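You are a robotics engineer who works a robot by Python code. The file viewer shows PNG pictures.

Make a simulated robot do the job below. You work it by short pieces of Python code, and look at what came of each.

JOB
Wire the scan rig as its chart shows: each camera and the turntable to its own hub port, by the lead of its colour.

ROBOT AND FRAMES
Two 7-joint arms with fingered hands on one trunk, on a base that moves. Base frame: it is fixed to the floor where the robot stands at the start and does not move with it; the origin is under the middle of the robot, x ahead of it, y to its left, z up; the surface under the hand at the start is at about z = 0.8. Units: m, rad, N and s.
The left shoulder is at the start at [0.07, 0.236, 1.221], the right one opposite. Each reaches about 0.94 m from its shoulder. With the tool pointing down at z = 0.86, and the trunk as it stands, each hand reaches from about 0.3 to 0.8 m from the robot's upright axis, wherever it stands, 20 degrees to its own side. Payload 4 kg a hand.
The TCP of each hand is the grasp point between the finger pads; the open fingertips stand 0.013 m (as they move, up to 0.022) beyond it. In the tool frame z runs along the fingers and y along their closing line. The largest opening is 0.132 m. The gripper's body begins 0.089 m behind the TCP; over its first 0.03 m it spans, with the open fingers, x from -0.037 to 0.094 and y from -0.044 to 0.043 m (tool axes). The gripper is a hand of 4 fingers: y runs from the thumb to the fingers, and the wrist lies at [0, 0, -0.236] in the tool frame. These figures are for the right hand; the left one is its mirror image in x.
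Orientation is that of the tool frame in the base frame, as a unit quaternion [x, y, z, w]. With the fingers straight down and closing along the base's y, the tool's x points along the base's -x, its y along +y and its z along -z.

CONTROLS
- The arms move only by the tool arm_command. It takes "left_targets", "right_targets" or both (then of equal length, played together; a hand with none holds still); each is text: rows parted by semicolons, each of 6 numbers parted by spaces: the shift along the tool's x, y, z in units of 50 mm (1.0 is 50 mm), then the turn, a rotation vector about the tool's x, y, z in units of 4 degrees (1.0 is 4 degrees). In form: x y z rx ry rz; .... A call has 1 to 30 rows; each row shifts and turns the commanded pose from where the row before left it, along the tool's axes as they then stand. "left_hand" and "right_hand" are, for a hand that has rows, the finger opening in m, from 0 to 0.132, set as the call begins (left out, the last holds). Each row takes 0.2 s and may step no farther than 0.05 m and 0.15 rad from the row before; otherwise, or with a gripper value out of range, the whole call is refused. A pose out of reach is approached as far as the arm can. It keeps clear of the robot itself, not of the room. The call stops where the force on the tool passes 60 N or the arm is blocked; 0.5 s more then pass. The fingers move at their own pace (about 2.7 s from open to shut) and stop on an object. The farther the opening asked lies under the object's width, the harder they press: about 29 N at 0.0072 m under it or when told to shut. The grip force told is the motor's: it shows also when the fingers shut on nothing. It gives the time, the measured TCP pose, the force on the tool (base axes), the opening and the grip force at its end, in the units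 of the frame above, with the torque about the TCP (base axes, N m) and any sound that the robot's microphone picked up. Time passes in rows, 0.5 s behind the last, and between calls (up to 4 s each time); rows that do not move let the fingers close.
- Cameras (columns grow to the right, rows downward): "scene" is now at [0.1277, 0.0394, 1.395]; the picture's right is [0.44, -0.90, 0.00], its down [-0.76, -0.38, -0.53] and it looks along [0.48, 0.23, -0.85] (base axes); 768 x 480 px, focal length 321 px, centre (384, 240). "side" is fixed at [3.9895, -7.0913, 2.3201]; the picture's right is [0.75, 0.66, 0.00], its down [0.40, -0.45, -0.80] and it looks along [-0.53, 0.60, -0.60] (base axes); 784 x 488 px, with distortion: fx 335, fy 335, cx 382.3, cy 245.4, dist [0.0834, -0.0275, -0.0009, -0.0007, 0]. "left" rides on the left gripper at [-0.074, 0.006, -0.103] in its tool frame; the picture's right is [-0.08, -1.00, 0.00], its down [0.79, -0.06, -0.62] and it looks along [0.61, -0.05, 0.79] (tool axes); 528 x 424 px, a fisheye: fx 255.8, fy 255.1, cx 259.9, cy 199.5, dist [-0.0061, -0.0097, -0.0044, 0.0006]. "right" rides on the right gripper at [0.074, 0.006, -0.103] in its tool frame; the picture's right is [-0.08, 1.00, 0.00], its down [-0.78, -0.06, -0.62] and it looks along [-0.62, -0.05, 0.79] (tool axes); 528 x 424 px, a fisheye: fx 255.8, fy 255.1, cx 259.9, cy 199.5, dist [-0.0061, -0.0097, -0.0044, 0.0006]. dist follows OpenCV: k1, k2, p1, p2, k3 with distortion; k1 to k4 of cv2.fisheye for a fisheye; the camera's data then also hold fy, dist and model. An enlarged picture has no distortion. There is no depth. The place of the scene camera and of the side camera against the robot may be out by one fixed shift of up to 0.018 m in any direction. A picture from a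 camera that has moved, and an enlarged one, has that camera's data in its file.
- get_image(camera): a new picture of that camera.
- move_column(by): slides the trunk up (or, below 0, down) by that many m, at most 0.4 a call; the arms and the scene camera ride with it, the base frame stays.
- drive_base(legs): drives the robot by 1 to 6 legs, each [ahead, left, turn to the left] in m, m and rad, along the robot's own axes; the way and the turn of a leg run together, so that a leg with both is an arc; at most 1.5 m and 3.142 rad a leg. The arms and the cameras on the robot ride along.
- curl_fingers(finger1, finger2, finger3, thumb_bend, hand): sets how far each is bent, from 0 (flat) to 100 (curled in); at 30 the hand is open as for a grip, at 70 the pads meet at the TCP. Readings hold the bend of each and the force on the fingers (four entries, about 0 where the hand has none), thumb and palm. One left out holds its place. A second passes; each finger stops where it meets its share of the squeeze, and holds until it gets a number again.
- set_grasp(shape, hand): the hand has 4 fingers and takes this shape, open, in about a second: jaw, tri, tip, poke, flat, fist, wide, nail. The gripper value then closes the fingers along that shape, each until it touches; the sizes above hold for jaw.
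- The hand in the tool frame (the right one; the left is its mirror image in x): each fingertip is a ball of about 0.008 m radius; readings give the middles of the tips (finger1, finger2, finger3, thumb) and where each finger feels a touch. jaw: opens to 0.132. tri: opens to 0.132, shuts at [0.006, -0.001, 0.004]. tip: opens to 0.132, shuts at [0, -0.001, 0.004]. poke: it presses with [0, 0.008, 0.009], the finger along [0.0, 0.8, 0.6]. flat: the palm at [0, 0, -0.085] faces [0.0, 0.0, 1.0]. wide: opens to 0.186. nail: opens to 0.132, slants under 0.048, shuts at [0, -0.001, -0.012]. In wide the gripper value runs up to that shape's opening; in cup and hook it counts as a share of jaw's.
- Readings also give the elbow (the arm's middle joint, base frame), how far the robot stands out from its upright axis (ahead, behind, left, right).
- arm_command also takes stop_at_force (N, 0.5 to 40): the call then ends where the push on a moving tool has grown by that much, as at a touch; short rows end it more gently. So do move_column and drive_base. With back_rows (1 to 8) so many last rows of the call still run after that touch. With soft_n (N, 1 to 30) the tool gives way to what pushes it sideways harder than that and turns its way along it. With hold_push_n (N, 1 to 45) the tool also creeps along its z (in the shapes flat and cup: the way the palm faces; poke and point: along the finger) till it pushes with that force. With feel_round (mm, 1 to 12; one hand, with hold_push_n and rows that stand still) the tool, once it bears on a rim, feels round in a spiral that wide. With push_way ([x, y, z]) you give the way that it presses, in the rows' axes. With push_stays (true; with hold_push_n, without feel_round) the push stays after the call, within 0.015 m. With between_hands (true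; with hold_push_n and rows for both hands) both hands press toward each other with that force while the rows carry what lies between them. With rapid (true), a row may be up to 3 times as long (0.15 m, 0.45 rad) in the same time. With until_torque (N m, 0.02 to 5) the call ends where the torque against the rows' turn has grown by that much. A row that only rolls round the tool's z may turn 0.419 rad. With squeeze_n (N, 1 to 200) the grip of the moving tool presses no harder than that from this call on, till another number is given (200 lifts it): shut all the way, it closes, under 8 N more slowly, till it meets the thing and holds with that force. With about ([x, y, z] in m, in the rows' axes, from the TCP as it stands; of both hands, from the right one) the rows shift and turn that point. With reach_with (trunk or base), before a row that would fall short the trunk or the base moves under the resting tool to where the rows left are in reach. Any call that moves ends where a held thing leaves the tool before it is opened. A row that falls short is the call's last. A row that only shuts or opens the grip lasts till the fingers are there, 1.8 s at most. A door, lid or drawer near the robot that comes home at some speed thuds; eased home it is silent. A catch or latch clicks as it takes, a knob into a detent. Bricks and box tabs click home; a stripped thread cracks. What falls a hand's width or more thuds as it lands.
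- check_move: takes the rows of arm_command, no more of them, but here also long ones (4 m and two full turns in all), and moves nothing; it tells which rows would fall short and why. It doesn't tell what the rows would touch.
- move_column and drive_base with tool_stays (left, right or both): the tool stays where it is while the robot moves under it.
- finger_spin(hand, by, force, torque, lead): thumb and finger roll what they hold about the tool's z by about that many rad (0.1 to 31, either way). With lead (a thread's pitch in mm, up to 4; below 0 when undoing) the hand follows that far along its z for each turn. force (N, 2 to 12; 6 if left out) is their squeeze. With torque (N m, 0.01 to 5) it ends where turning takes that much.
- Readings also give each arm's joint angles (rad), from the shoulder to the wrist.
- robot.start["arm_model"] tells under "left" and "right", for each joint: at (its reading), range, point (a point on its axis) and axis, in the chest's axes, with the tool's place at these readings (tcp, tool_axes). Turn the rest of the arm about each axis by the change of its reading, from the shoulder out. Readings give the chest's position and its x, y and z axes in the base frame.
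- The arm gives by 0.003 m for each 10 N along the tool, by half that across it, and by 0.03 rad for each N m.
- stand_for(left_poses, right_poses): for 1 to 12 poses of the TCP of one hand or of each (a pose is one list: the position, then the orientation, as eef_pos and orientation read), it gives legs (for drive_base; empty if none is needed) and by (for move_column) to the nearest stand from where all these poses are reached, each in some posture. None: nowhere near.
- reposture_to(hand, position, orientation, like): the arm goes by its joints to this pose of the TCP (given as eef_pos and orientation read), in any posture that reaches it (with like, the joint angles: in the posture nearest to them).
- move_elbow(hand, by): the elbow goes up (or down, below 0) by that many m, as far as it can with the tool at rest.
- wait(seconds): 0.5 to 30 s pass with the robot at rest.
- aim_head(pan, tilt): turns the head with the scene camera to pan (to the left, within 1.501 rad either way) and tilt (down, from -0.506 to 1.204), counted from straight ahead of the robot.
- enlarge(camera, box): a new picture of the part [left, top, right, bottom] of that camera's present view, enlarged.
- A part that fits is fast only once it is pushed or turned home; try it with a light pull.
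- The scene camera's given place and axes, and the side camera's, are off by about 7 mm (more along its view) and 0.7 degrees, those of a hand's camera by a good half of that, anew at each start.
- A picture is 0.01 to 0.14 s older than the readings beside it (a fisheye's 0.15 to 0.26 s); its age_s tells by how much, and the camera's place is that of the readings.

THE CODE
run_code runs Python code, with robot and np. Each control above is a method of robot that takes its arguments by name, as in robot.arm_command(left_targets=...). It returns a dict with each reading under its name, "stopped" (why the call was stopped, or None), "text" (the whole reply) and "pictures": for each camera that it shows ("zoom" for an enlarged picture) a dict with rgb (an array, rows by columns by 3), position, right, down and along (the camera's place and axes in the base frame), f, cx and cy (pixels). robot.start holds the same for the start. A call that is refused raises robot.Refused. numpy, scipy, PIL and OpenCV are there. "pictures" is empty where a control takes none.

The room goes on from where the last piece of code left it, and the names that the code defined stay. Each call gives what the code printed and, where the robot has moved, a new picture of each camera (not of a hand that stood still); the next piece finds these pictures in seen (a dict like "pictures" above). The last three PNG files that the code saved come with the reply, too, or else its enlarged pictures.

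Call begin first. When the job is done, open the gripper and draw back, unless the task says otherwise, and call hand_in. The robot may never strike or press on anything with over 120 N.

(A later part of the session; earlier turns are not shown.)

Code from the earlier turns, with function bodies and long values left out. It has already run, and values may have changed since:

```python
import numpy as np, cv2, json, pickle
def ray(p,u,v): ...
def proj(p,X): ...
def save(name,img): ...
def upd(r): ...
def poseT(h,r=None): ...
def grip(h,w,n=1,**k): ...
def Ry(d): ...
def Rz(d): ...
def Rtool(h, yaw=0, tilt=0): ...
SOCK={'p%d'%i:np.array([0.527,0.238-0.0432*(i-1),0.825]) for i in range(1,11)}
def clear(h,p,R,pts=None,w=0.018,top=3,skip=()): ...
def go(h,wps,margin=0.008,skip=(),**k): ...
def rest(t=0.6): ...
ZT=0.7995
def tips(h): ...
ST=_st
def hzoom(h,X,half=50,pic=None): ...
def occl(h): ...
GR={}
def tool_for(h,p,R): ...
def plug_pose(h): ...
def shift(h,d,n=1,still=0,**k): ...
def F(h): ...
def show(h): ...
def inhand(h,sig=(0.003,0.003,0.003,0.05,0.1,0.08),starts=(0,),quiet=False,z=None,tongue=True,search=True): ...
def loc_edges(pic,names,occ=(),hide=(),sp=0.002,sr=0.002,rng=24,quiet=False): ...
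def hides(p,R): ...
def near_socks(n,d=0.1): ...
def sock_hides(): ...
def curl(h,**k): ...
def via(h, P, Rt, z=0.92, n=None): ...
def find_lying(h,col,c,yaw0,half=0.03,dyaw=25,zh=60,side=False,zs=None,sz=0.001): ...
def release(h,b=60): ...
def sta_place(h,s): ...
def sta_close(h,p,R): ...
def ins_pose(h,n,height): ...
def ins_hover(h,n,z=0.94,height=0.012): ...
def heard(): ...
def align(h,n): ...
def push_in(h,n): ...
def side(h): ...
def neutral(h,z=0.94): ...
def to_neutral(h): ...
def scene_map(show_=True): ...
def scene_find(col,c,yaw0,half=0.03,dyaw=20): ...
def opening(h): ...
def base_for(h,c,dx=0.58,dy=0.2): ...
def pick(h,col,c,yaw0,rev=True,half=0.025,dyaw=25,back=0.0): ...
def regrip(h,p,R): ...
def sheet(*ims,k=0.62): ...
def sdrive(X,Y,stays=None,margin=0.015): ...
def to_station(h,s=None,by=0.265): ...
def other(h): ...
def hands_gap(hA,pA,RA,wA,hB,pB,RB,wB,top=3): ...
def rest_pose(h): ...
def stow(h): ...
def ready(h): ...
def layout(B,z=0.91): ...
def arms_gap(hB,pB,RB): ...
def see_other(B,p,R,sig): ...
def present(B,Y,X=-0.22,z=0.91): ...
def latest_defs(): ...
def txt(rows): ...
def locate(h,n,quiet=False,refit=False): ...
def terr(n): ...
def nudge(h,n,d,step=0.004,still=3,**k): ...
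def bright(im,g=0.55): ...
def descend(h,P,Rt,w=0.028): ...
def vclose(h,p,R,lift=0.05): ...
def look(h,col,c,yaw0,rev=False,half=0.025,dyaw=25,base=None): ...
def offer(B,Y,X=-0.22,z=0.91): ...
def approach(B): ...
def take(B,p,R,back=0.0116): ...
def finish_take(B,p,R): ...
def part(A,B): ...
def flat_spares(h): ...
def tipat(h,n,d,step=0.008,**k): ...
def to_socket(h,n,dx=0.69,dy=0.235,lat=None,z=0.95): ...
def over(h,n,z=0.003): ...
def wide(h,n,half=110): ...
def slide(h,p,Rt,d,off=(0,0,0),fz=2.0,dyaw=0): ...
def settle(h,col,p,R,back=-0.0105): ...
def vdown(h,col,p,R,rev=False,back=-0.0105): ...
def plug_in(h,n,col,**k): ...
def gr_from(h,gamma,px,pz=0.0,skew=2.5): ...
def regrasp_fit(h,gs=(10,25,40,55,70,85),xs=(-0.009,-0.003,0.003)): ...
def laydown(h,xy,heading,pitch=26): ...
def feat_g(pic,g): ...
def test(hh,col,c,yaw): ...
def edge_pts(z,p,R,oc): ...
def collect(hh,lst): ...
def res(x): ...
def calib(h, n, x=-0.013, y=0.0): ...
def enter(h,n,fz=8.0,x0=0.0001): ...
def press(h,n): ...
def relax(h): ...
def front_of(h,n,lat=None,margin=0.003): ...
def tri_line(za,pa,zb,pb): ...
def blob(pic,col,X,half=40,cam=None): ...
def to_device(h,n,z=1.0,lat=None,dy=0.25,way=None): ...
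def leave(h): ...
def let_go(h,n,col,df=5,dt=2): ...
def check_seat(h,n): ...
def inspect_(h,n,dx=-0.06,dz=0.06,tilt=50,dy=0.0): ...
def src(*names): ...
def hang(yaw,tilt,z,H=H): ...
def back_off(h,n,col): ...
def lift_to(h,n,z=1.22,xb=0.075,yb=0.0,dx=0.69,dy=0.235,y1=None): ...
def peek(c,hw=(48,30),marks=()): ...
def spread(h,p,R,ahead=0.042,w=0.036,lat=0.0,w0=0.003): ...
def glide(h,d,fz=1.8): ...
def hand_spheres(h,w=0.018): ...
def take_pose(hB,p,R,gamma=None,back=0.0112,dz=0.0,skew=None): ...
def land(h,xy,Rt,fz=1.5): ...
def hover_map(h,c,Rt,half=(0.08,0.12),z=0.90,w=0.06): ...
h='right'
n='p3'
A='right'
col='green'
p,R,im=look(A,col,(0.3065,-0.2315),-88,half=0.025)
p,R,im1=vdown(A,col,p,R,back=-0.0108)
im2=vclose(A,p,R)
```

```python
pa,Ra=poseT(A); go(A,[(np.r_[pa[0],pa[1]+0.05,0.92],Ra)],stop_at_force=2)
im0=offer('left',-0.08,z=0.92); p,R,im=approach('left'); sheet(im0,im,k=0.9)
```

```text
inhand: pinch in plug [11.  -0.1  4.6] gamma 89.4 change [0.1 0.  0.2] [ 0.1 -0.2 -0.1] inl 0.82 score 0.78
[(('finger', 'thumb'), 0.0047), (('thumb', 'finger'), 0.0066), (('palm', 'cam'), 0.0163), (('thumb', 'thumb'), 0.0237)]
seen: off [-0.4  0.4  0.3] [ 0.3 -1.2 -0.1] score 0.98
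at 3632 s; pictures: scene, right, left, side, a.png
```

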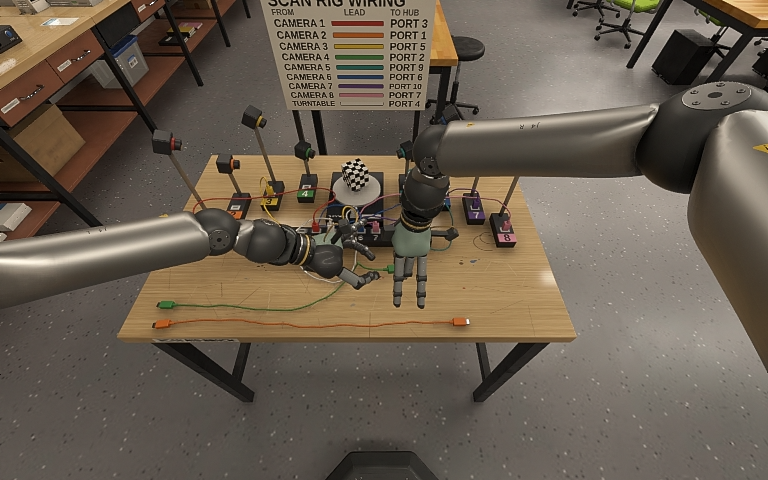

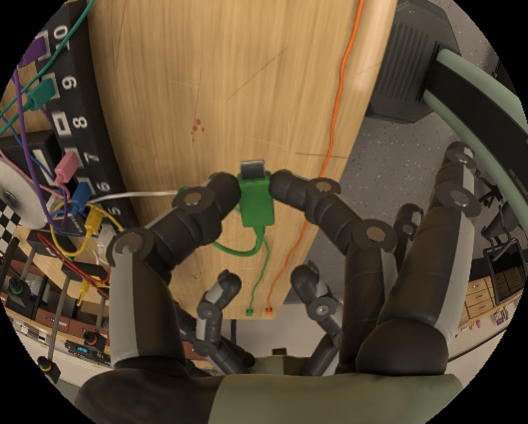

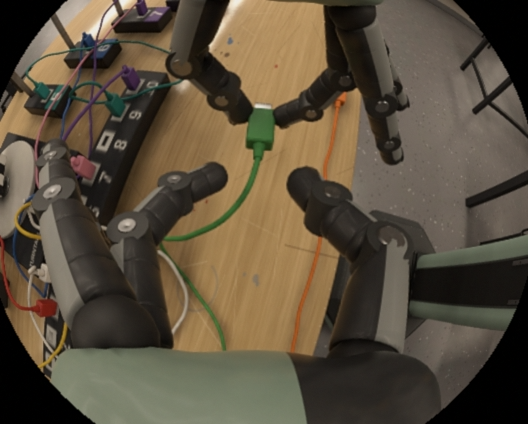

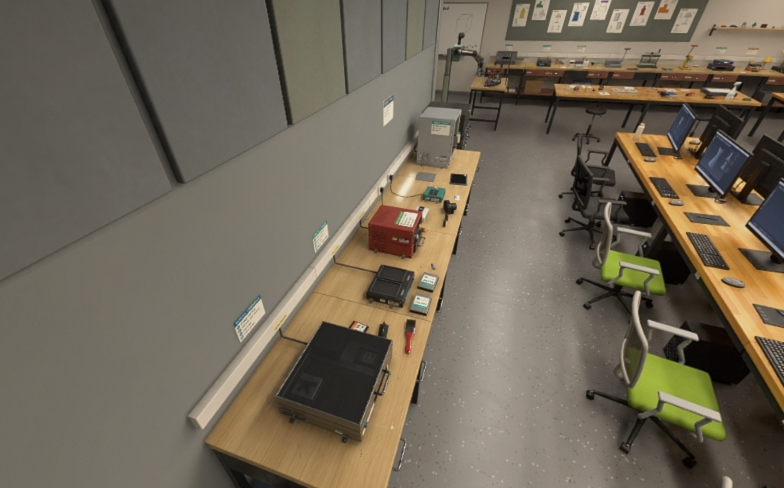

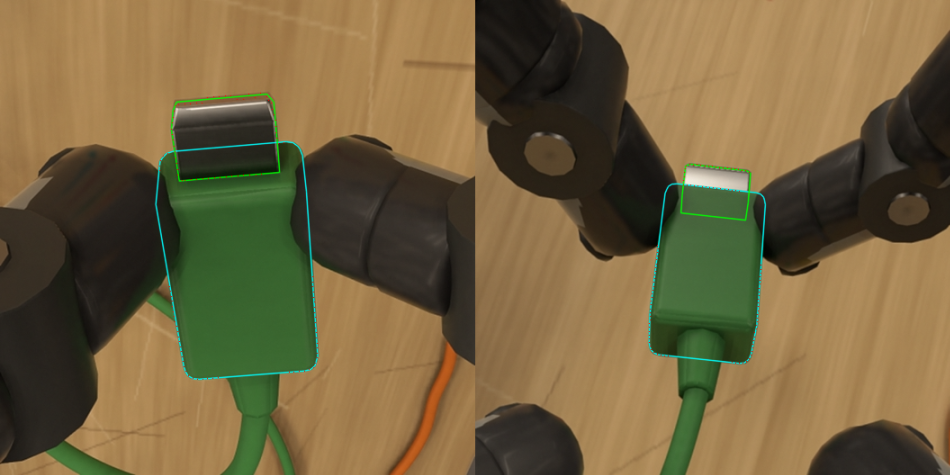

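```python
im0=take('left',p,R,back=0.0116); h='left'; n='c4'
go(h,[(np.array([0.36,0.08,1.02]),Rtool(h,-20,40))],step=0.015,stop_at_force=2.5)
for b in [25,45,47,47]: curl(h,finger1=b,finger3=b)
show(h); P,Rt=ins_pose(h,n,0.0); print(clear(h,P-[0,0,0.009],Rt,w=opening(h),top=4))
go(h,[(np.array([0.40,0.23,1.03]),Rt)],step=0.015,stop_at_force=2.0)
sdrive(-0.06,-0.055,stays=h)
go(h,[(np.r_[0.50,0.23,1.03],Rt),(np.r_[P[0]-0.05,P[1]+0.005,1.0],Rt)],step=0.012,stop_at_force=2.0); rest(0.5)
im=inhand(h,search=False,sig=(0.001,0.001,0.001,0.03,0.05,0.03)); sheet(im0,im,k=0.9)
```

```text
seen: off [ 0.3  1.1 -0. ] [-0.  -0.1  0.3] score 0.98
seen: off [ 0.3 -1.1 -1.3] [-0.1  0.3 -0.2] score 0.97
seen: off [0.2 0.3 0.4] [ 0.  -0.1 -0.1] score 0.97
seen: off [-0.4 -0.   0.7] [ 0.  -0.1 -0. ] score 0.97
tips in plug [[-11.4, 24.1, -0.6], [-10.9, -24.5, -0.1]]
B [0.1, 4.9, 0.0, 0.0, 5.8, 0.1] A [0.0, 13.9, 0.0, 0.0, 14.9, 0.1] [-0.4 -0.3  0.1]
seen: off [-0.2  0.4  0. ] [ 0.3  0.4 -0.6] score 0.96
B [0.0, 12.2, 0.0, 0.0, 13.3, 0.1] tips in plug [[-11.7, 13.2, -0.1], [-10.5, -15.6, 0.6]]
inhand: pinch in plug [-10.2  -0.5  -0.5] gamma 26.2 change [-0.3  0.4  0.3] [-0.6 -0.1 -0.3] inl 1.00 score 0.98
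ff [0.1, 21.6, 0.1, 0.1, 21.6, 0.0]
left fingers w 0.0679 bend [36.0, 67.0, 43.0, 66.0] ff [0.1, 21.7, 0.0, 0.0, 21.8, 0.1] tips [[-0.0226, 0.0639, 0.0075], [0.0001, 0.013, 0.0046], [0.0235, 0.0516, 0.0071], [0.0002, -0.0145, 0.0031]]
[(0.0101, 'platter', 'spare'), (0.0115, 'ttbase', 'spare'), (0.0152, 'stand4', 'thumb'), (0.0184, 'lens4', 'spare')]
inhand: pinch in plug [-9.7 -0.4 -0.7] gamma 28.5 change [-0.6 -0.   0.6] [-0.2 -2.3  0.4] inl 0.93 score 0.85
at 3688 s; pictures: scene, right, left, side, a.png
```

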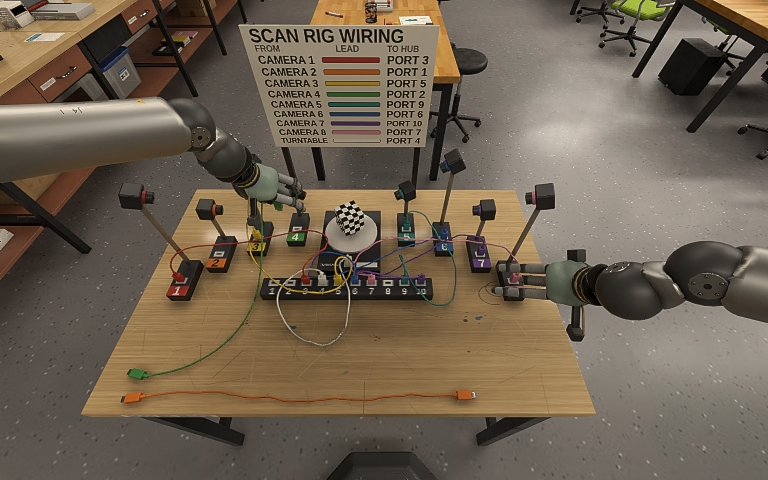

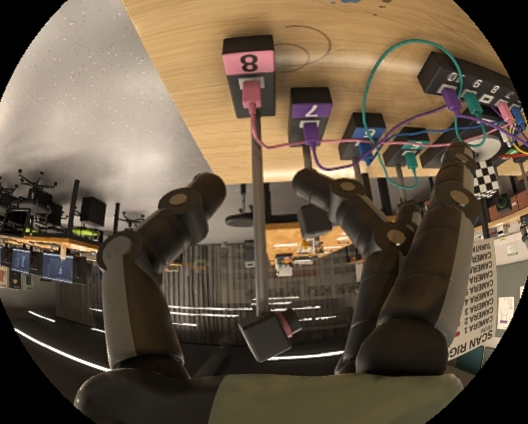

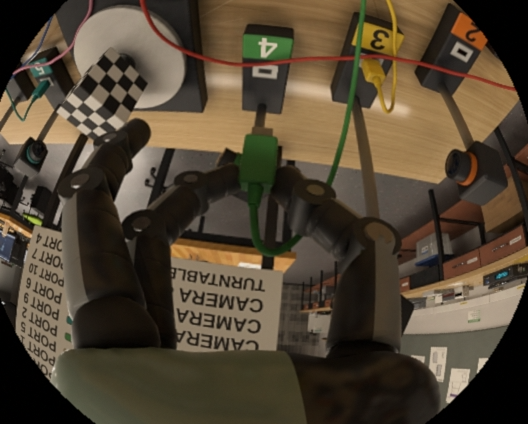

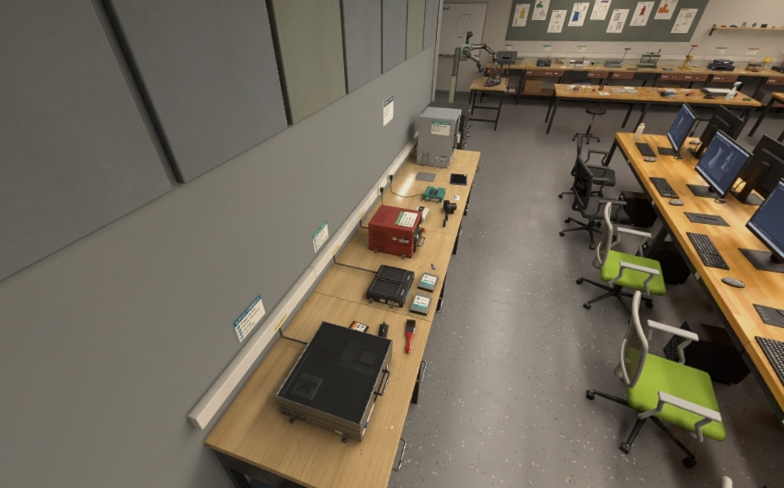

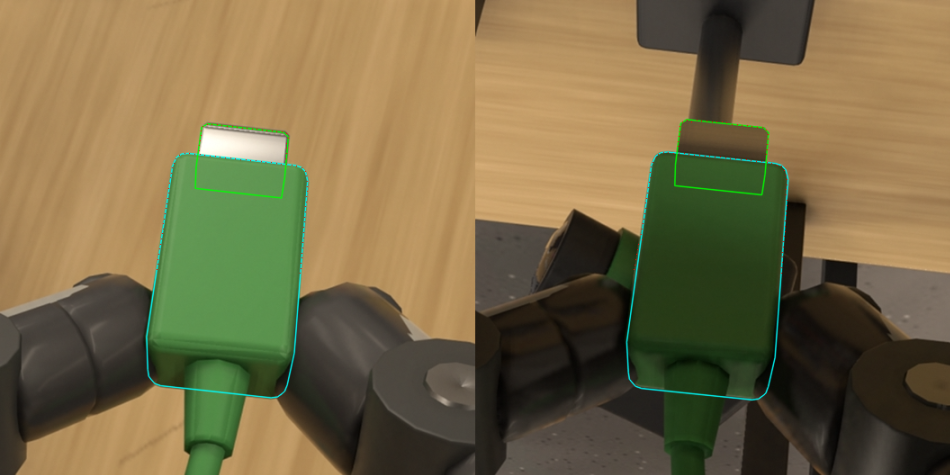

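```python
curl(h,finger1=47,finger3=47); curl(h,finger1=47,finger3=47); show(h); P,Rt=ins_pose(h,n,0.0)
go(h,[(P+[-0.025,0,0.07],Rt),(P+[-0.008,0,0.035],Rt)],margin=0.003,step=0.012,stop_at_force=2)
tipat(h,n,[-0.005,0,0.014],stop_at_force=3); rest(0.5); im=locate(h,n); sheet(im,wide(h,n),k=0.9)
```

```text
left fingers w 0.0511 bend [47.0, 67.0, 47.0, 66.0] ff [0.0, 22.0, 0.1, 0.1, 21.9, 0.0] tips [[-0.0234, 0.0471, 0.0045], [0.0001, 0.013, 0.0046], [0.0224, 0.0462, 0.0052], [0.0002, -0.0145, 0.0031]]
tip err [-6.   0.3 12.8] turn [ 0.1 -0.2  0.1] plug inl 1.00 sock inl 0.60 F [-0.  -0.1  0.4]
at 3696 s; pictures: scene, left, side, a.png
```

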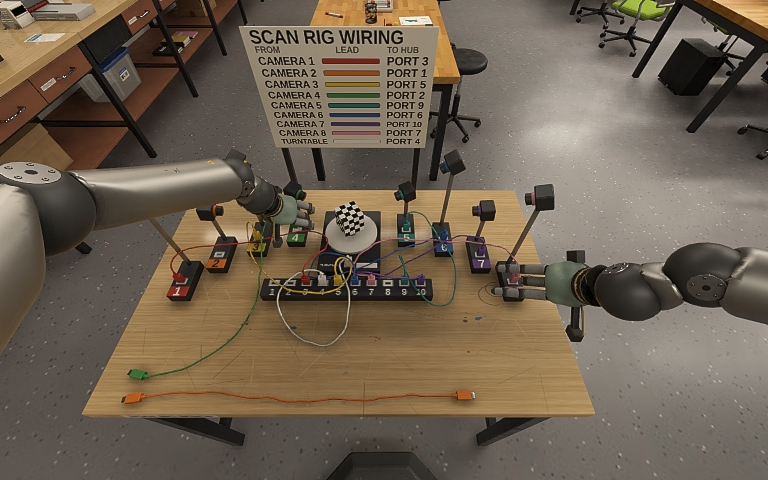

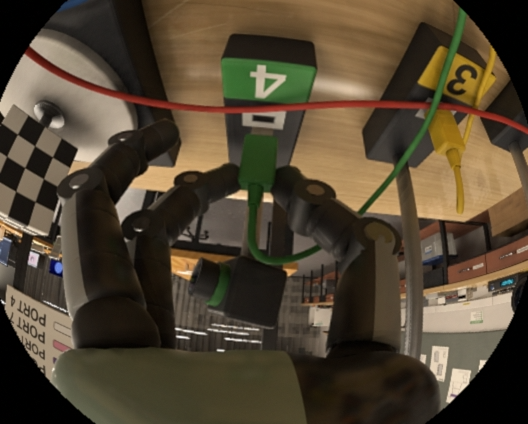

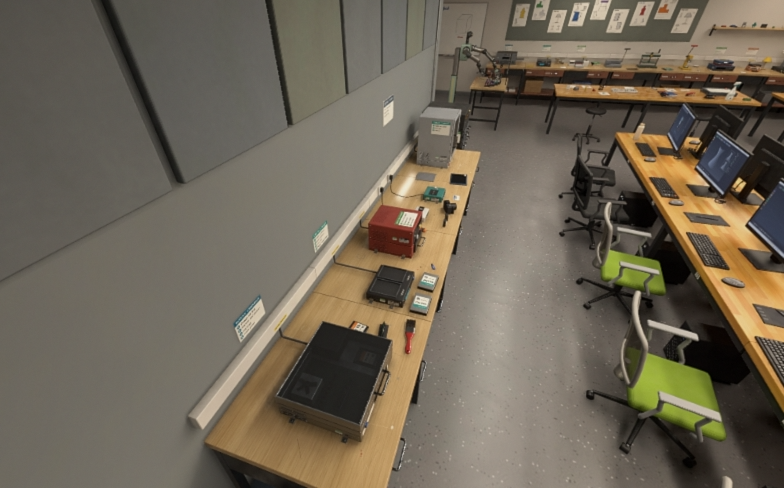

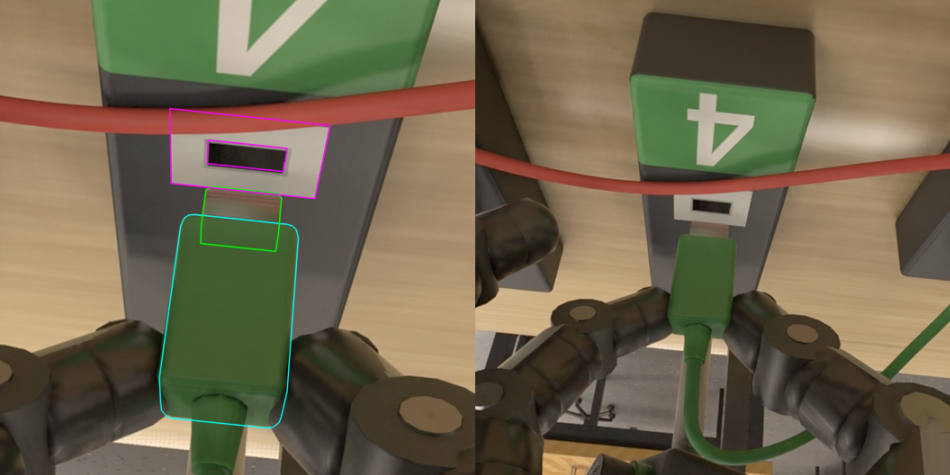

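```python
nudge(h,n,[0.009,0,0.008],stop_at_force=3); rest(0.5); locate(h,n); calib(h,n,x=0.008,y=0.0)
nudge(h,n,[0.0,0,0.0018],stop_at_force=3); r=nudge(h,n,[-0.021,0,0.0015],stop_at_force=3); print(F(h).round(1),r['stopped'])
nudge(h,n,[-0.010,0,0.003],stop_at_force=3); nudge(h,n,[0,0,0.004],stop_at_force=3); rest(0.5); locate(h,n)
nudge(h,n,[0,0,0.003],stop_at_force=3); rest(0.5); im=locate(h,n); sheet(im,wide(h,n),k=0.9)
```

```text
tip err [ 8.  -0.4  7.8] turn [ 0.1 -0.2  0.1] plug inl 1.00 sock inl 0.69 F [-0.  -0.4 -0. ]
touch [-0.9, -0.2, 0.0, -0.2, -0.5, 0.0, 1.6, 2.6] tip [ 7.9  0.4 -0.2] -> along ray 0.1 mm
tip err [8.4 1.  3. ] turn [ 0.1 -0.2  0.1] plug inl 1.00 sock inl 0.69 F [ 0.2 -0.2 -0.2]
[-0.2  0.1 -0. ] None
tip err [-0.5 -1.2  3.8] turn [ 0.1 -0.2  0.1] plug inl 0.64 sock inl 0.62 F [-0.2 -0.  -0.1]
tip err [-0.1  0.2  2.8] turn [ 0.1 -0.2  0.1] plug inl 0.79 sock inl 0.62 F [-0.1 -0.3  0.1]
at 3720 s; pictures: scene, left, side, a.png
```

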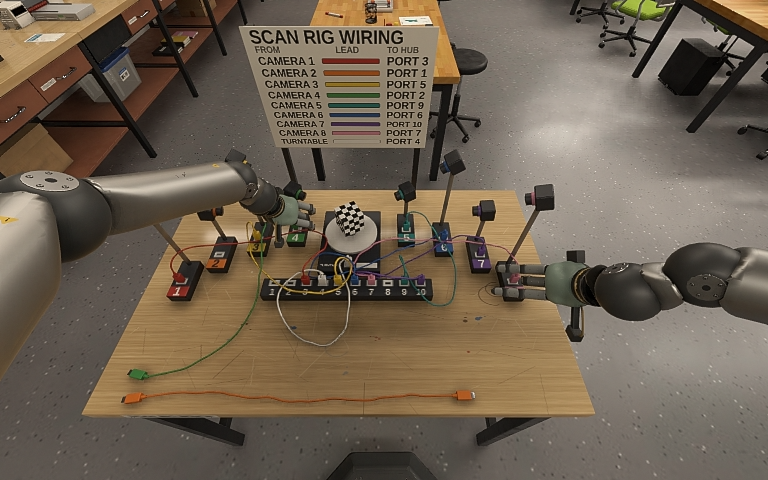

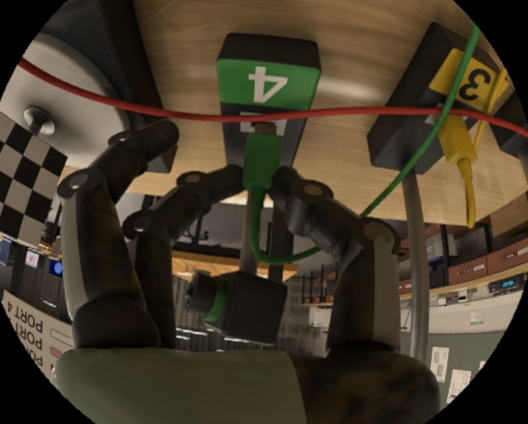

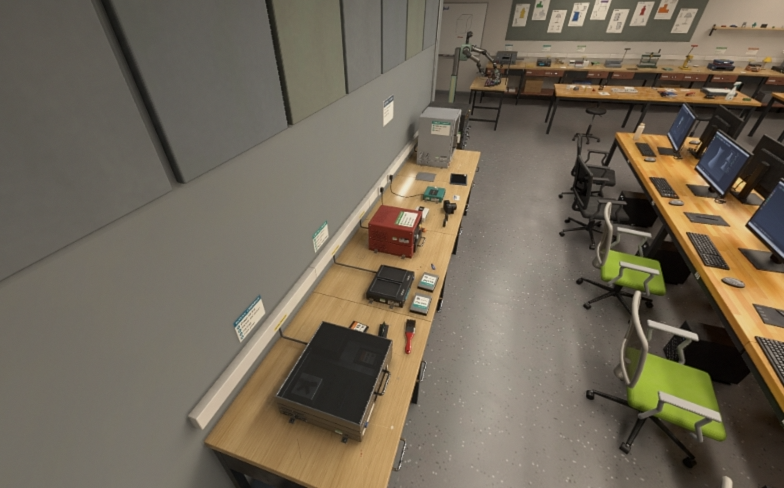

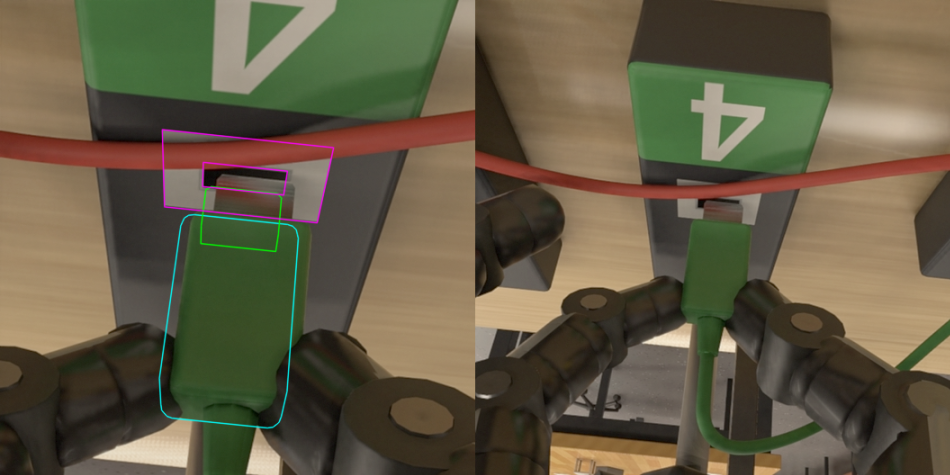

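```python
shift(h,[0,0,0.012],4,2,stop_at_force=3); rest(0.5); show(h); print(F(h).round(1))
im=regrasp_fit(h,gs=(15,30,40,50,60),xs=(-0.012,-0.009,-0.005)); im2=inhand(h,search=False,sig=(0.001,0.001,0.001,0.03,0.05,0.03)); sheet(im,wide(h,n),k=0.9)
```

```text
left fingers w 0.0496 bend [47.0, 68.0, 47.0, 66.0] ff [0.0, 21.3, 0.1, 0.0, 21.2, 0.0] tips [[-0.0234, 0.0471, 0.0045], [-0.0003, 0.0124, 0.0043], [0.0224, 0.0462, 0.0052], [0.0004, -0.0144, 0.0017]]
[-0.2 -0.1  0.1]
0.95 40 -0.009 [-10.4   1.2   0.6] gamma 46.1
0.95 40 -0.012 [-10.5   1.2   0.7] gamma 46.0
0.95 50 -0.009 [-10.4   1.2   0.5] gamma 46.2
0.94 30 -0.012 [-10.5   1.2   0.8] gamma 46.1
inhand: pinch in plug [-11.2   1.2  -0. ] gamma 49.6 change [0.8 0.  1.3] [ 0.  -3.5  0. ] inl 0.95 score 0.92
at 3730 s; pictures: scene, left, side, a.png
```

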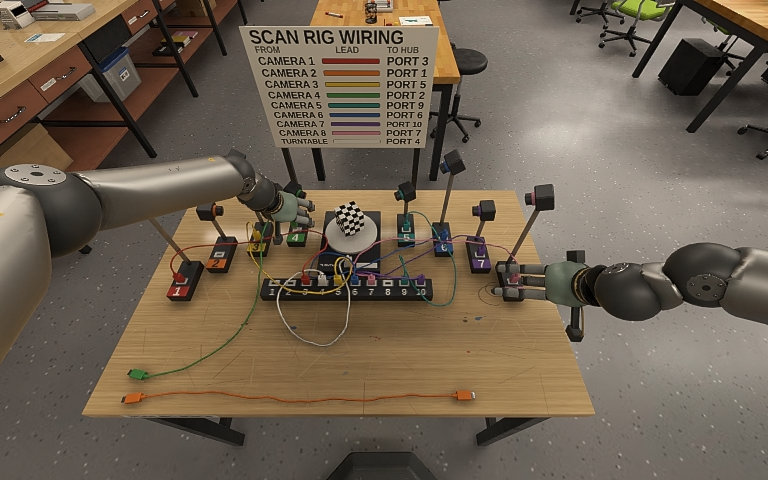

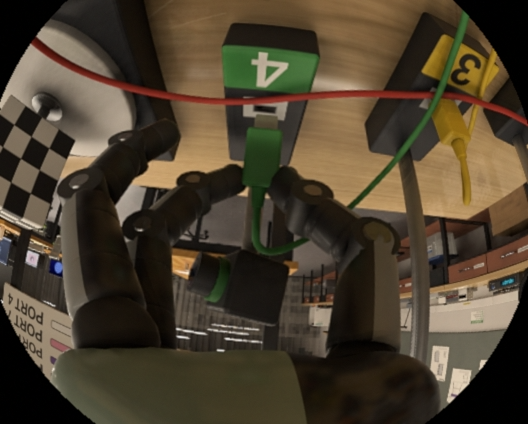

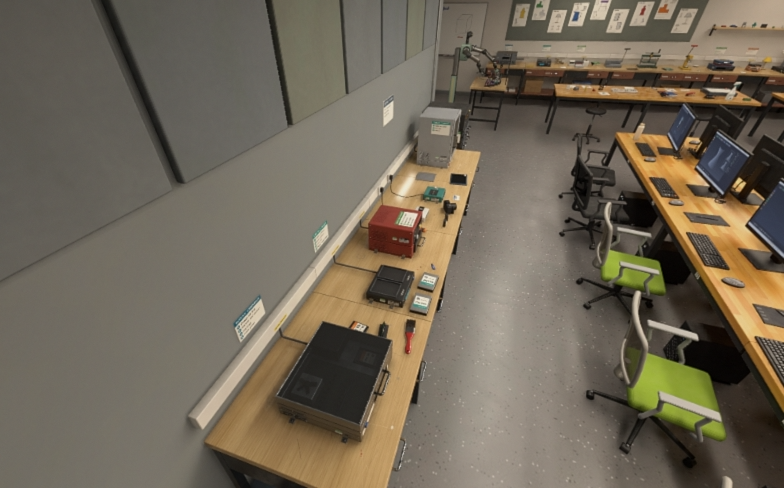

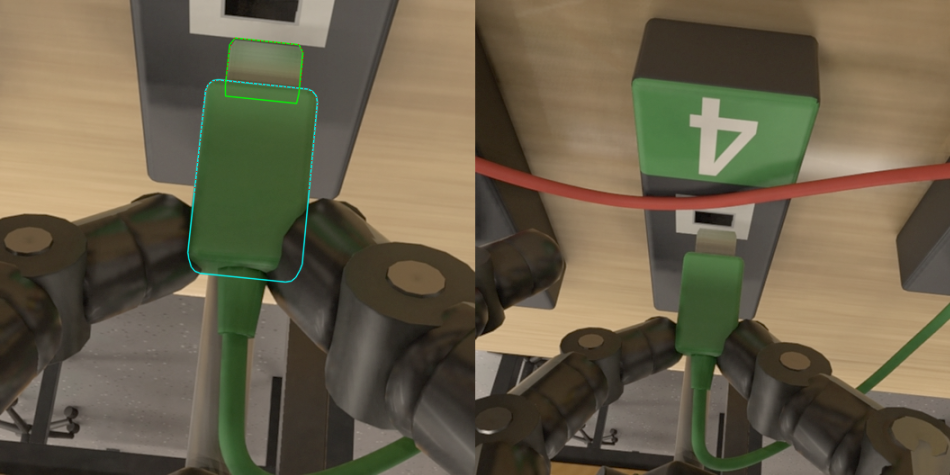

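```python
def redray(h,n):
    p,R=plug_pose(h); zo=hzoom(h,SOCK[n]+[-0.01,0,0.005],62); im=zo['rgb'].astype(float)
    zl=loc_edges(zo,near_socks(n),occl(h),hides(p,R)+sock_hides(),quiet=True)
    u=int(proj(zl,SOCK[n])[0][0]); col=im[:,u-3:u+4].mean(1); m=np.where((col[:,0]>1.6*col[:,1])&(col[:,0]>1.6*col[:,2])&(col[:,0]>50))[0]
    o,d=ray(zl,u,m.mean()); print('rows',m.min(),m.max(),'inl %.2f'%ST['inl'],'dist by width %.3f'%(0.004*zl['f']/(m.max()-m.min()+1))); return o,d
o1,d1=redray(h,n); shift(h,[-0.005,0,0.035],6,3,stop_at_force=3); rest(0.5); o2,d2=redray(h,n)
t=np.linalg.lstsq(np.c_[d1,-d2][[0,2]],(o2-o1)[[0,2]],rcond=None)[0]; print('red at',((o1+d1*t[0]-SOCK[n])*1000).round(1))
im=inhand(h,search=False,sig=(0.001,0.001,0.001,0.03,0.05,0.03)); save('a',im)
```

```text
rows 282 307 inl 0.62 dist by width 0.133
rows 296 317 inl 0.67 dist by width 0.137
red at [-9.5 -0.5  2.5]
inhand: pinch in plug [-11.4   1.2  -1.4] gamma 53.9 change [0.1 0.1 2.2] [ 0.1 -4.4  0.3] inl 0.74 score 0.64
at 3738 s; pictures: scene, left, side, a.png
```

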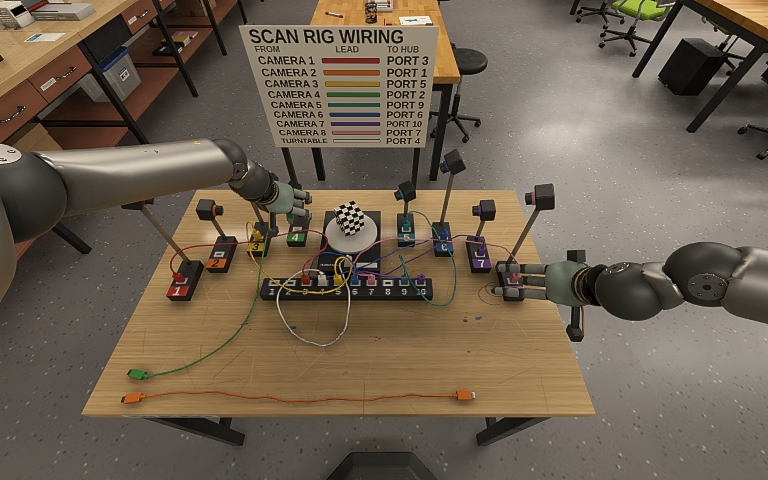

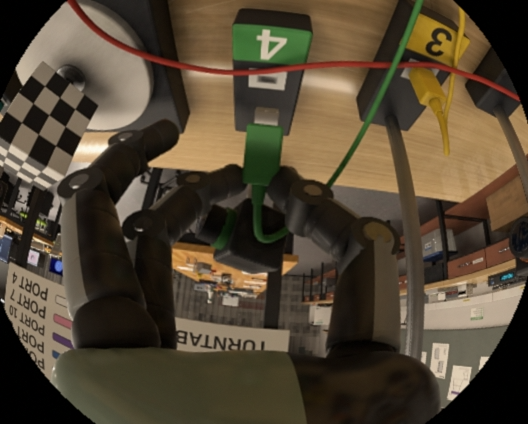

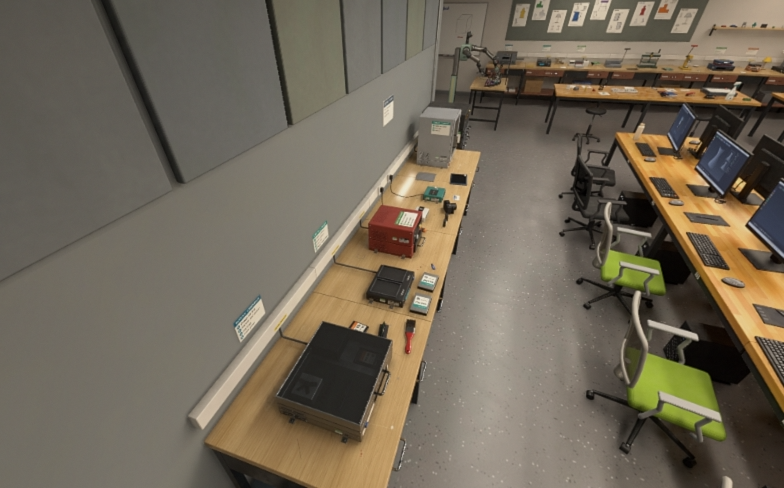

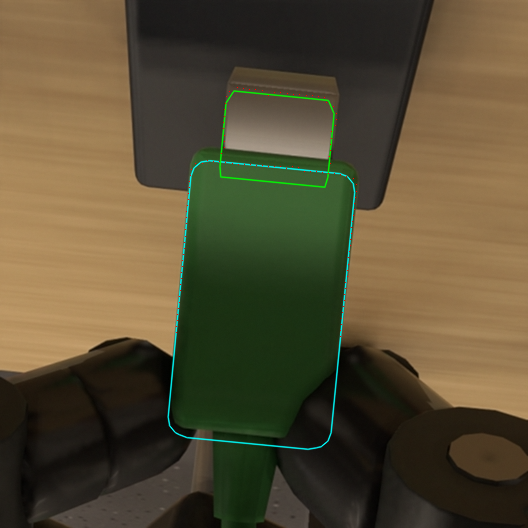

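```python
im=regrasp_fit(h,gs=(45,55,65,75),xs=(-0.013,-0.010)); show(h); rest(2); im2=regrasp_fit(h,gs=(45,55,65,75),xs=(-0.013,-0.010)); show(h)
sheet(im,im2,k=0.9); save('b',peek([0.70,0.2,0.92],(40,25)))
```

```text
0.91 45 -0.013 [-13.9   1.1  -0.4] gamma 64.6
0.90 55 -0.013 [-14.    1.1   0.3] gamma 67.3
0.90 65 -0.013 [-14.1   1.    0.7] gamma 69.2
0.88 75 -0.013 [-14.2   1.    0.8] gamma 70.1
left fingers w 0.0492 bend [47.0, 68.0, 47.0, 66.0] ff [0.0, 21.3, 0.0, 0.0, 21.2, 0.0] tips [[-0.0234, 0.0471, 0.0045], [-0.0003, 0.0124, 0.0043], [0.0224, 0.0462, 0.0052], [0.0004, -0.0144, 0.0017]]
0.69 75 -0.013 [-17.8   0.6   1.2] gamma 74.3
0.67 65 -0.013 [-17.7   0.7   0.2] gamma 70.7
0.62 55 -0.013 [-16.3   0.7   0.1] gamma 69.9
0.56 65 -0.01 [-11.2   0.7  -0.5] gamma 67.3
left fingers w 0.0465 bend [47.0, 72.0, 47.0, 67.0] ff [0.0, 15.1, 0.0, 0.0, 17.4, 0.1] tips [[-0.0234, 0.0471, 0.0045], [-0.0001, 0.0061, 0.0024], [0.0224, 0.0462, 0.0052], [-0.0001, -0.0107, 0.0007]]
at 3743 s; pictures: scene, side, a.png, b.png
```

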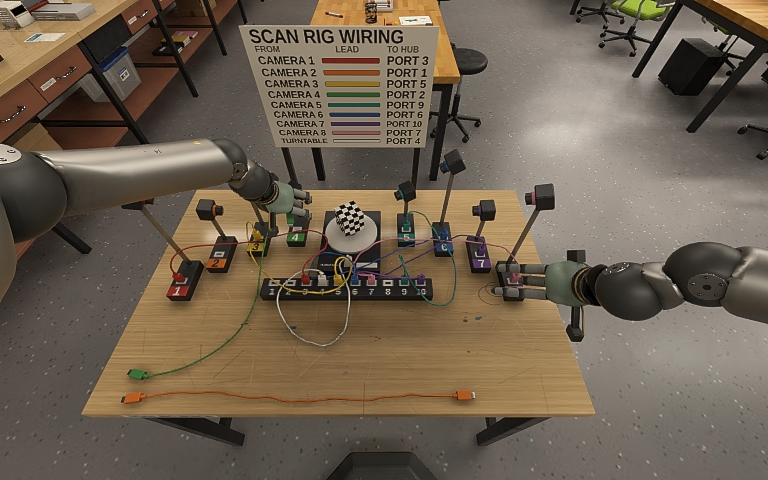

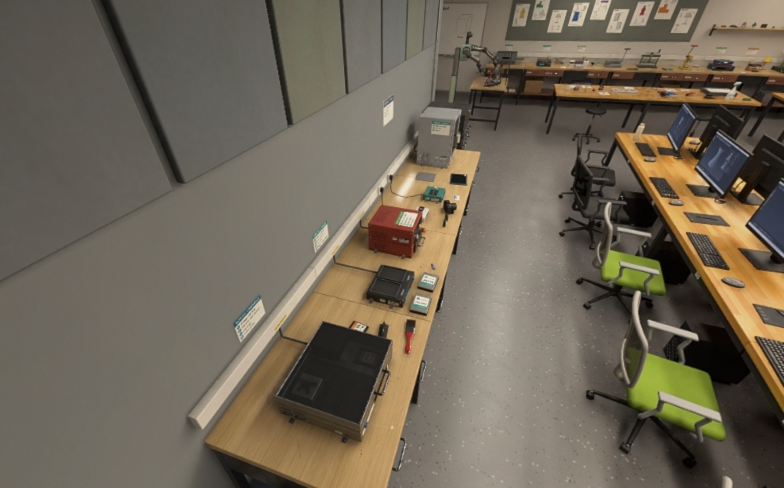

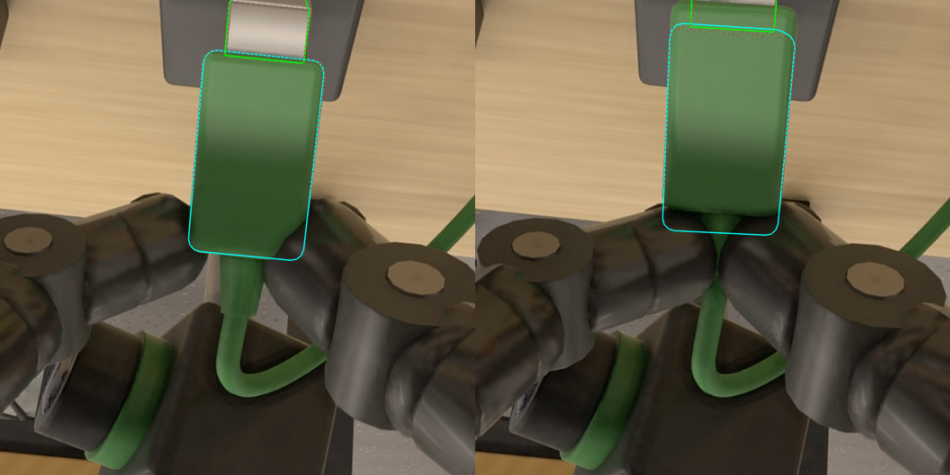

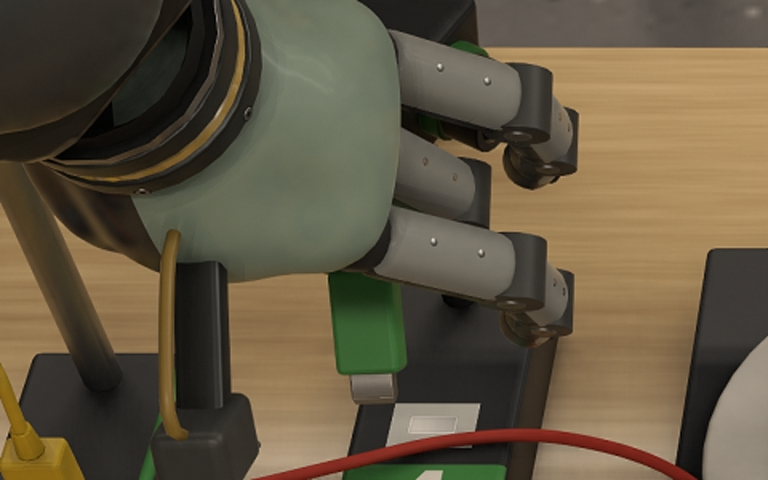

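```python
GR[h]=gr_from(h,75,-0.021)
p0,R0=poseT(h)
go(h,[(p0+[-0.03,0,0.05],R0),(np.array([0.60,0.22,1.0]),R0),(np.array([0.42,0.24,0.99]),Rtool(h,0,15))],step=0.015,stop_at_force=2.5,margin=0.004); show(h)
sdrive(-0.22,-0.12,stays=h); flat_spares(h); flat_spares(h); show(h)
go(h,[(np.array([0.36,0.15,0.93]),Rtool(h,20,5))],step=0.012,stop_at_force=2.5); rest(0.5)
save('a',regrasp_fit(h,gs=(60,75,90),xs=(-0.024,-0.02))); show(h)
```

```text
left fingers w 0.0467 bend [47.0, 72.0, 47.0, 67.0] ff [0.0, 14.6, 0.0, 0.0, 17.3, 0.0] tips [[-0.0234, 0.0471, 0.0045], [-0.0001, 0.0061, 0.0024], [0.0224, 0.0462, 0.0052], [0.0, -0.0102, 0.0011]]
left fingers w 0.1016 bend [1.0, 72.0, 0.0, 67.0] ff [0.0, 14.2, 0.0, 0.1, 16.9, 0.1] tips [[-0.0226, 0.1038, -0.0128], [-0.0001, 0.0061, 0.0024], [0.0233, 0.104, -0.0134], [0.0004, -0.011, 0.0009]]
0.99 75 -0.024 [-21.    0.7  -0.1] gamma 68.7
0.99 60 -0.024 [-20.9   0.8  -0.6] gamma 66.2
0.98 60 -0.02 [-20.9   0.8  -0.6] gamma 66.3
0.98 75 -0.02 [-21.    0.7  -0.3] gamma 68.1
left fingers w 0.1018 bend [0.0, 72.0, 0.0, 67.0] ff [0.1, 14.3, 0.0, 0.1, 16.9, 0.0] tips [[-0.0226, 0.1038, -0.0128], [-0.0001, 0.0061, 0.0024], [0.0233, 0.104, -0.0134], [0.0004, -0.011, 0.0009]]
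at 3771 s; pictures: scene, right, left, side, a.png
```

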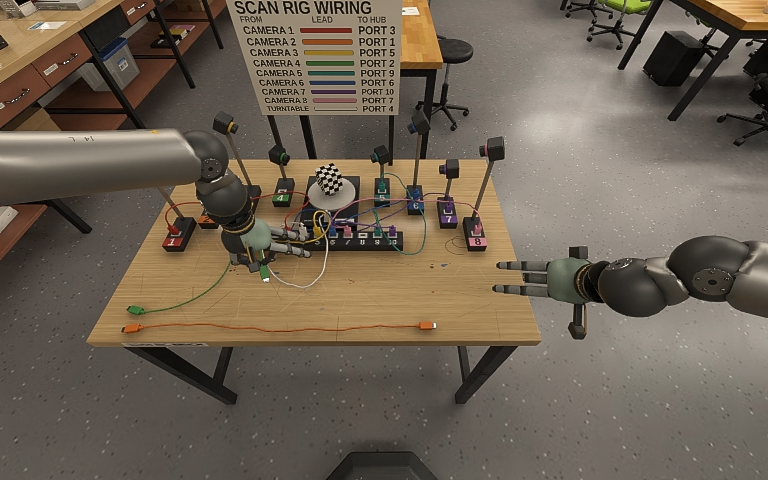

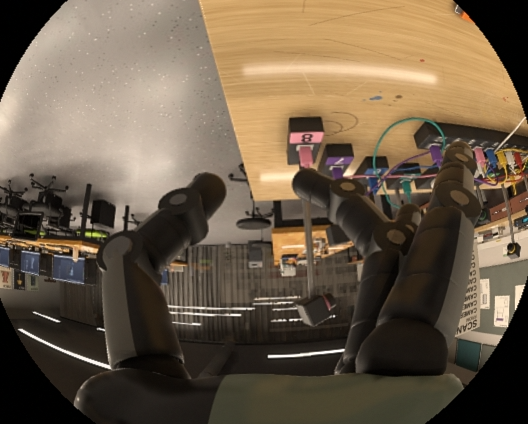

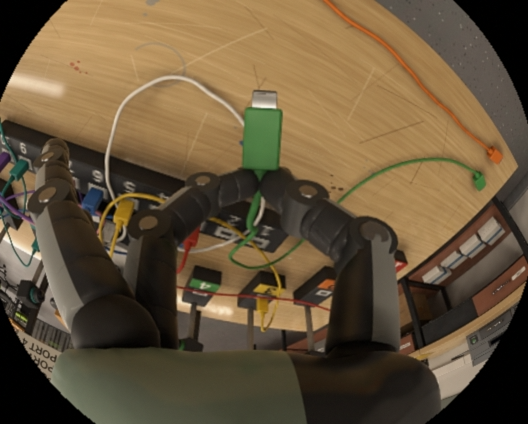

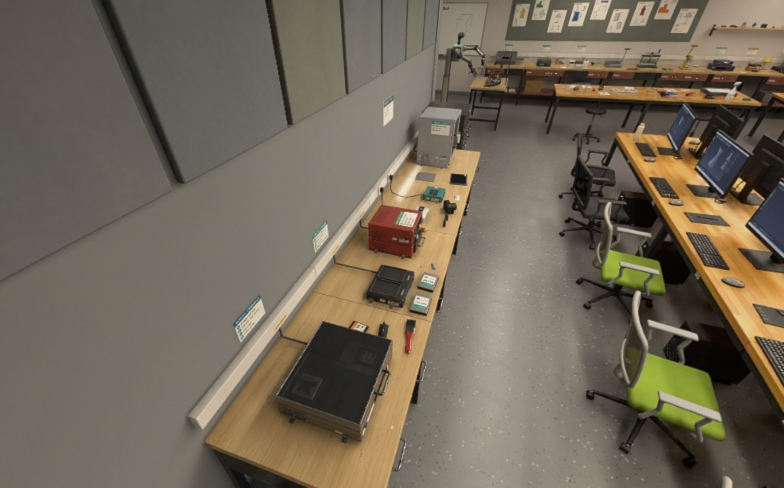

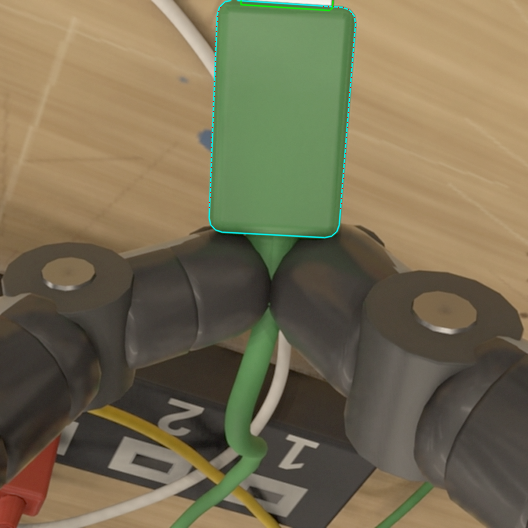

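```python
P,Rt=tool_for(h,[0.33,-0.02,ZT+0.09],Rz(-100)@Ry(8)); go(h,[(np.array([0.34,0.08,0.92]),Rtool(h,55,-5)),(P,Rt)],step=0.012,stop_at_force=2.5)
P,Rt=tool_for(h,[0.33,-0.09,ZT+0.03],Rz(-90)@Ry(3)); go(h,[(P,Rt)],step=0.012,stop_at_force=2.5,margin=0.004)
lo=min((np.vstack(hides(*plug_pose(h)))[:,2]).min(),tips(h)[1,2]-0.0098,tips(h)[3,2]-0.0115)-ZT
shift(h,[0,0,-(lo-0.003)],4,2,stop_at_force=3)
for i in range(10):
    if F(h)[2]>1.0: break
    shift(h,[0,0,-0.0008],1,2)
print('down',plug_pose(h)[0],F(h).round(1),(tips(h)[:,2]-ZT).round(4))
release(h,60); shift(h,[0,0,0.05],4,2); rest()
p,R,im=find_lying(h,'green',(0.33,-0.09),-90,0.02); save('a',im)
```

```text
down [ 0.3279 -0.0895  0.8088] [-0.2  1.3  2.2] [0.0345 0.0129 0.0207 0.0141]
green p [ 0.3223 -0.0859  0.807 ] yaw -130.8 inl 0.74 score 0.57
at 3791 s; pictures: scene, left, side, a.png
```

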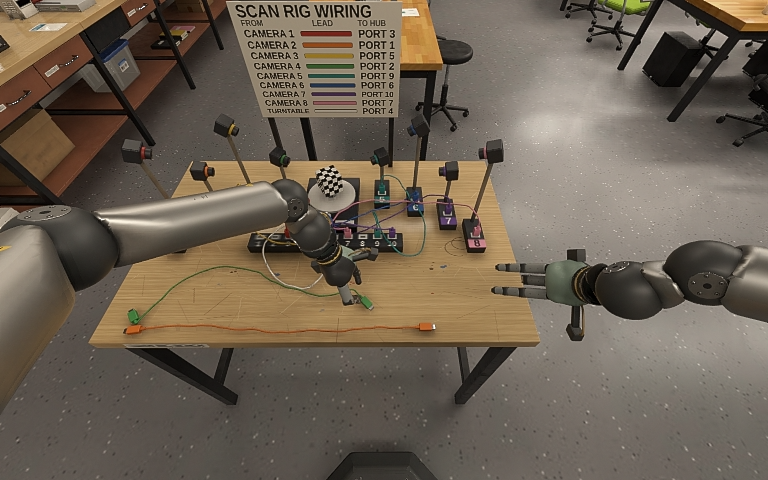

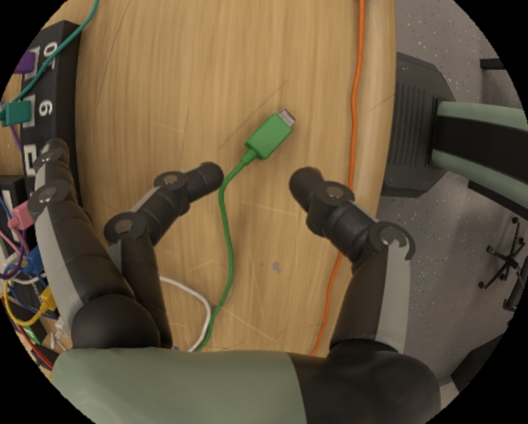

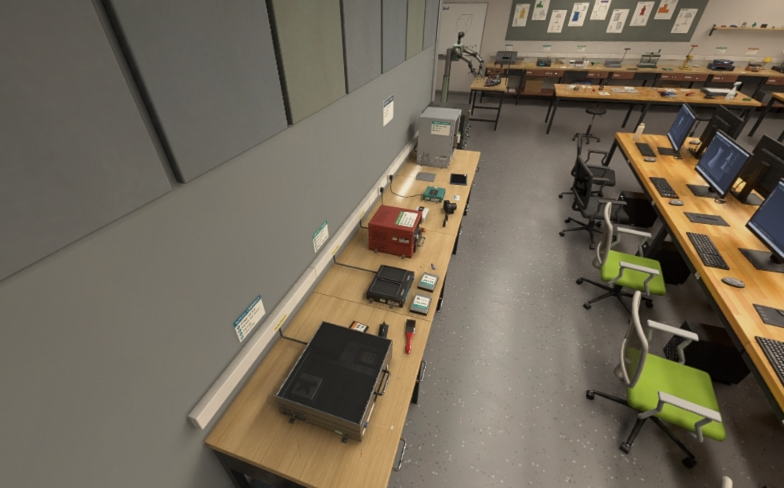

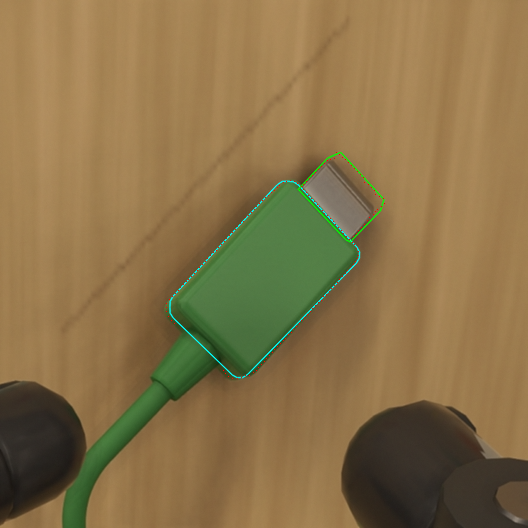

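```python
go(h,via(h,*neutral(h,0.98),0.95)); upd(robot.set_grasp(shape='tip',hand=h)); grip(h,0.002,8,squeeze_n=6)
for b in [35,47,47]: curl(h,finger1=b,finger3=b)
show(h); sdrive(-0.06,-0.055); Rt=Rtool(h,0,25); T=np.array(ST['r'][h+'_fingertips'])[[1,3]].mean(0)
def tipsat(x,z,y=0.0): return SOCK['c4']+[x,y,0.0105+z]-Rt@T
for x in [0.008,-0.05]: print(clear(h,tipsat(x,0),Rt,w=0.002,top=4))
go(h,[(np.r_[0.5,0.2,1.0],Rt),(tipsat(-0.03,0.12),Rt),(tipsat(0.0,0.04),Rt),(tipsat(0.009,0.012),Rt)],margin=0.003,step=0.015,stop_at_force=2.5); rest(0.5); save('a',wide(h,'c4'))
```

```text
left fingers w 0.0573 bend [38.0, 71.0, 39.0, 70.0] ff [0.0, 0.0, 0.0, 0.0, 0.0, 0.0] tips [[-0.0234, 0.0599, 0.0077], [-0.0002, 0.0046, 0.0055], [0.0228, 0.0592, 0.0066], [0.0001, -0.0082, 0.0046]]
[(0.0016, 'stand4', 'thumb'), (0.0107, 'ttbase', 'spare'), (0.0131, 'platter', 'spare'), (0.0176, 'lens4', 'spare')]
[(0.0026, 'stand4', 'thumb'), (0.0107, 'ttbase', 'spare'), (0.0131, 'platter', 'spare'), (0.0205, 'table', 'spare')]
at 3822 s; pictures: scene, right, left, side, a.png
```

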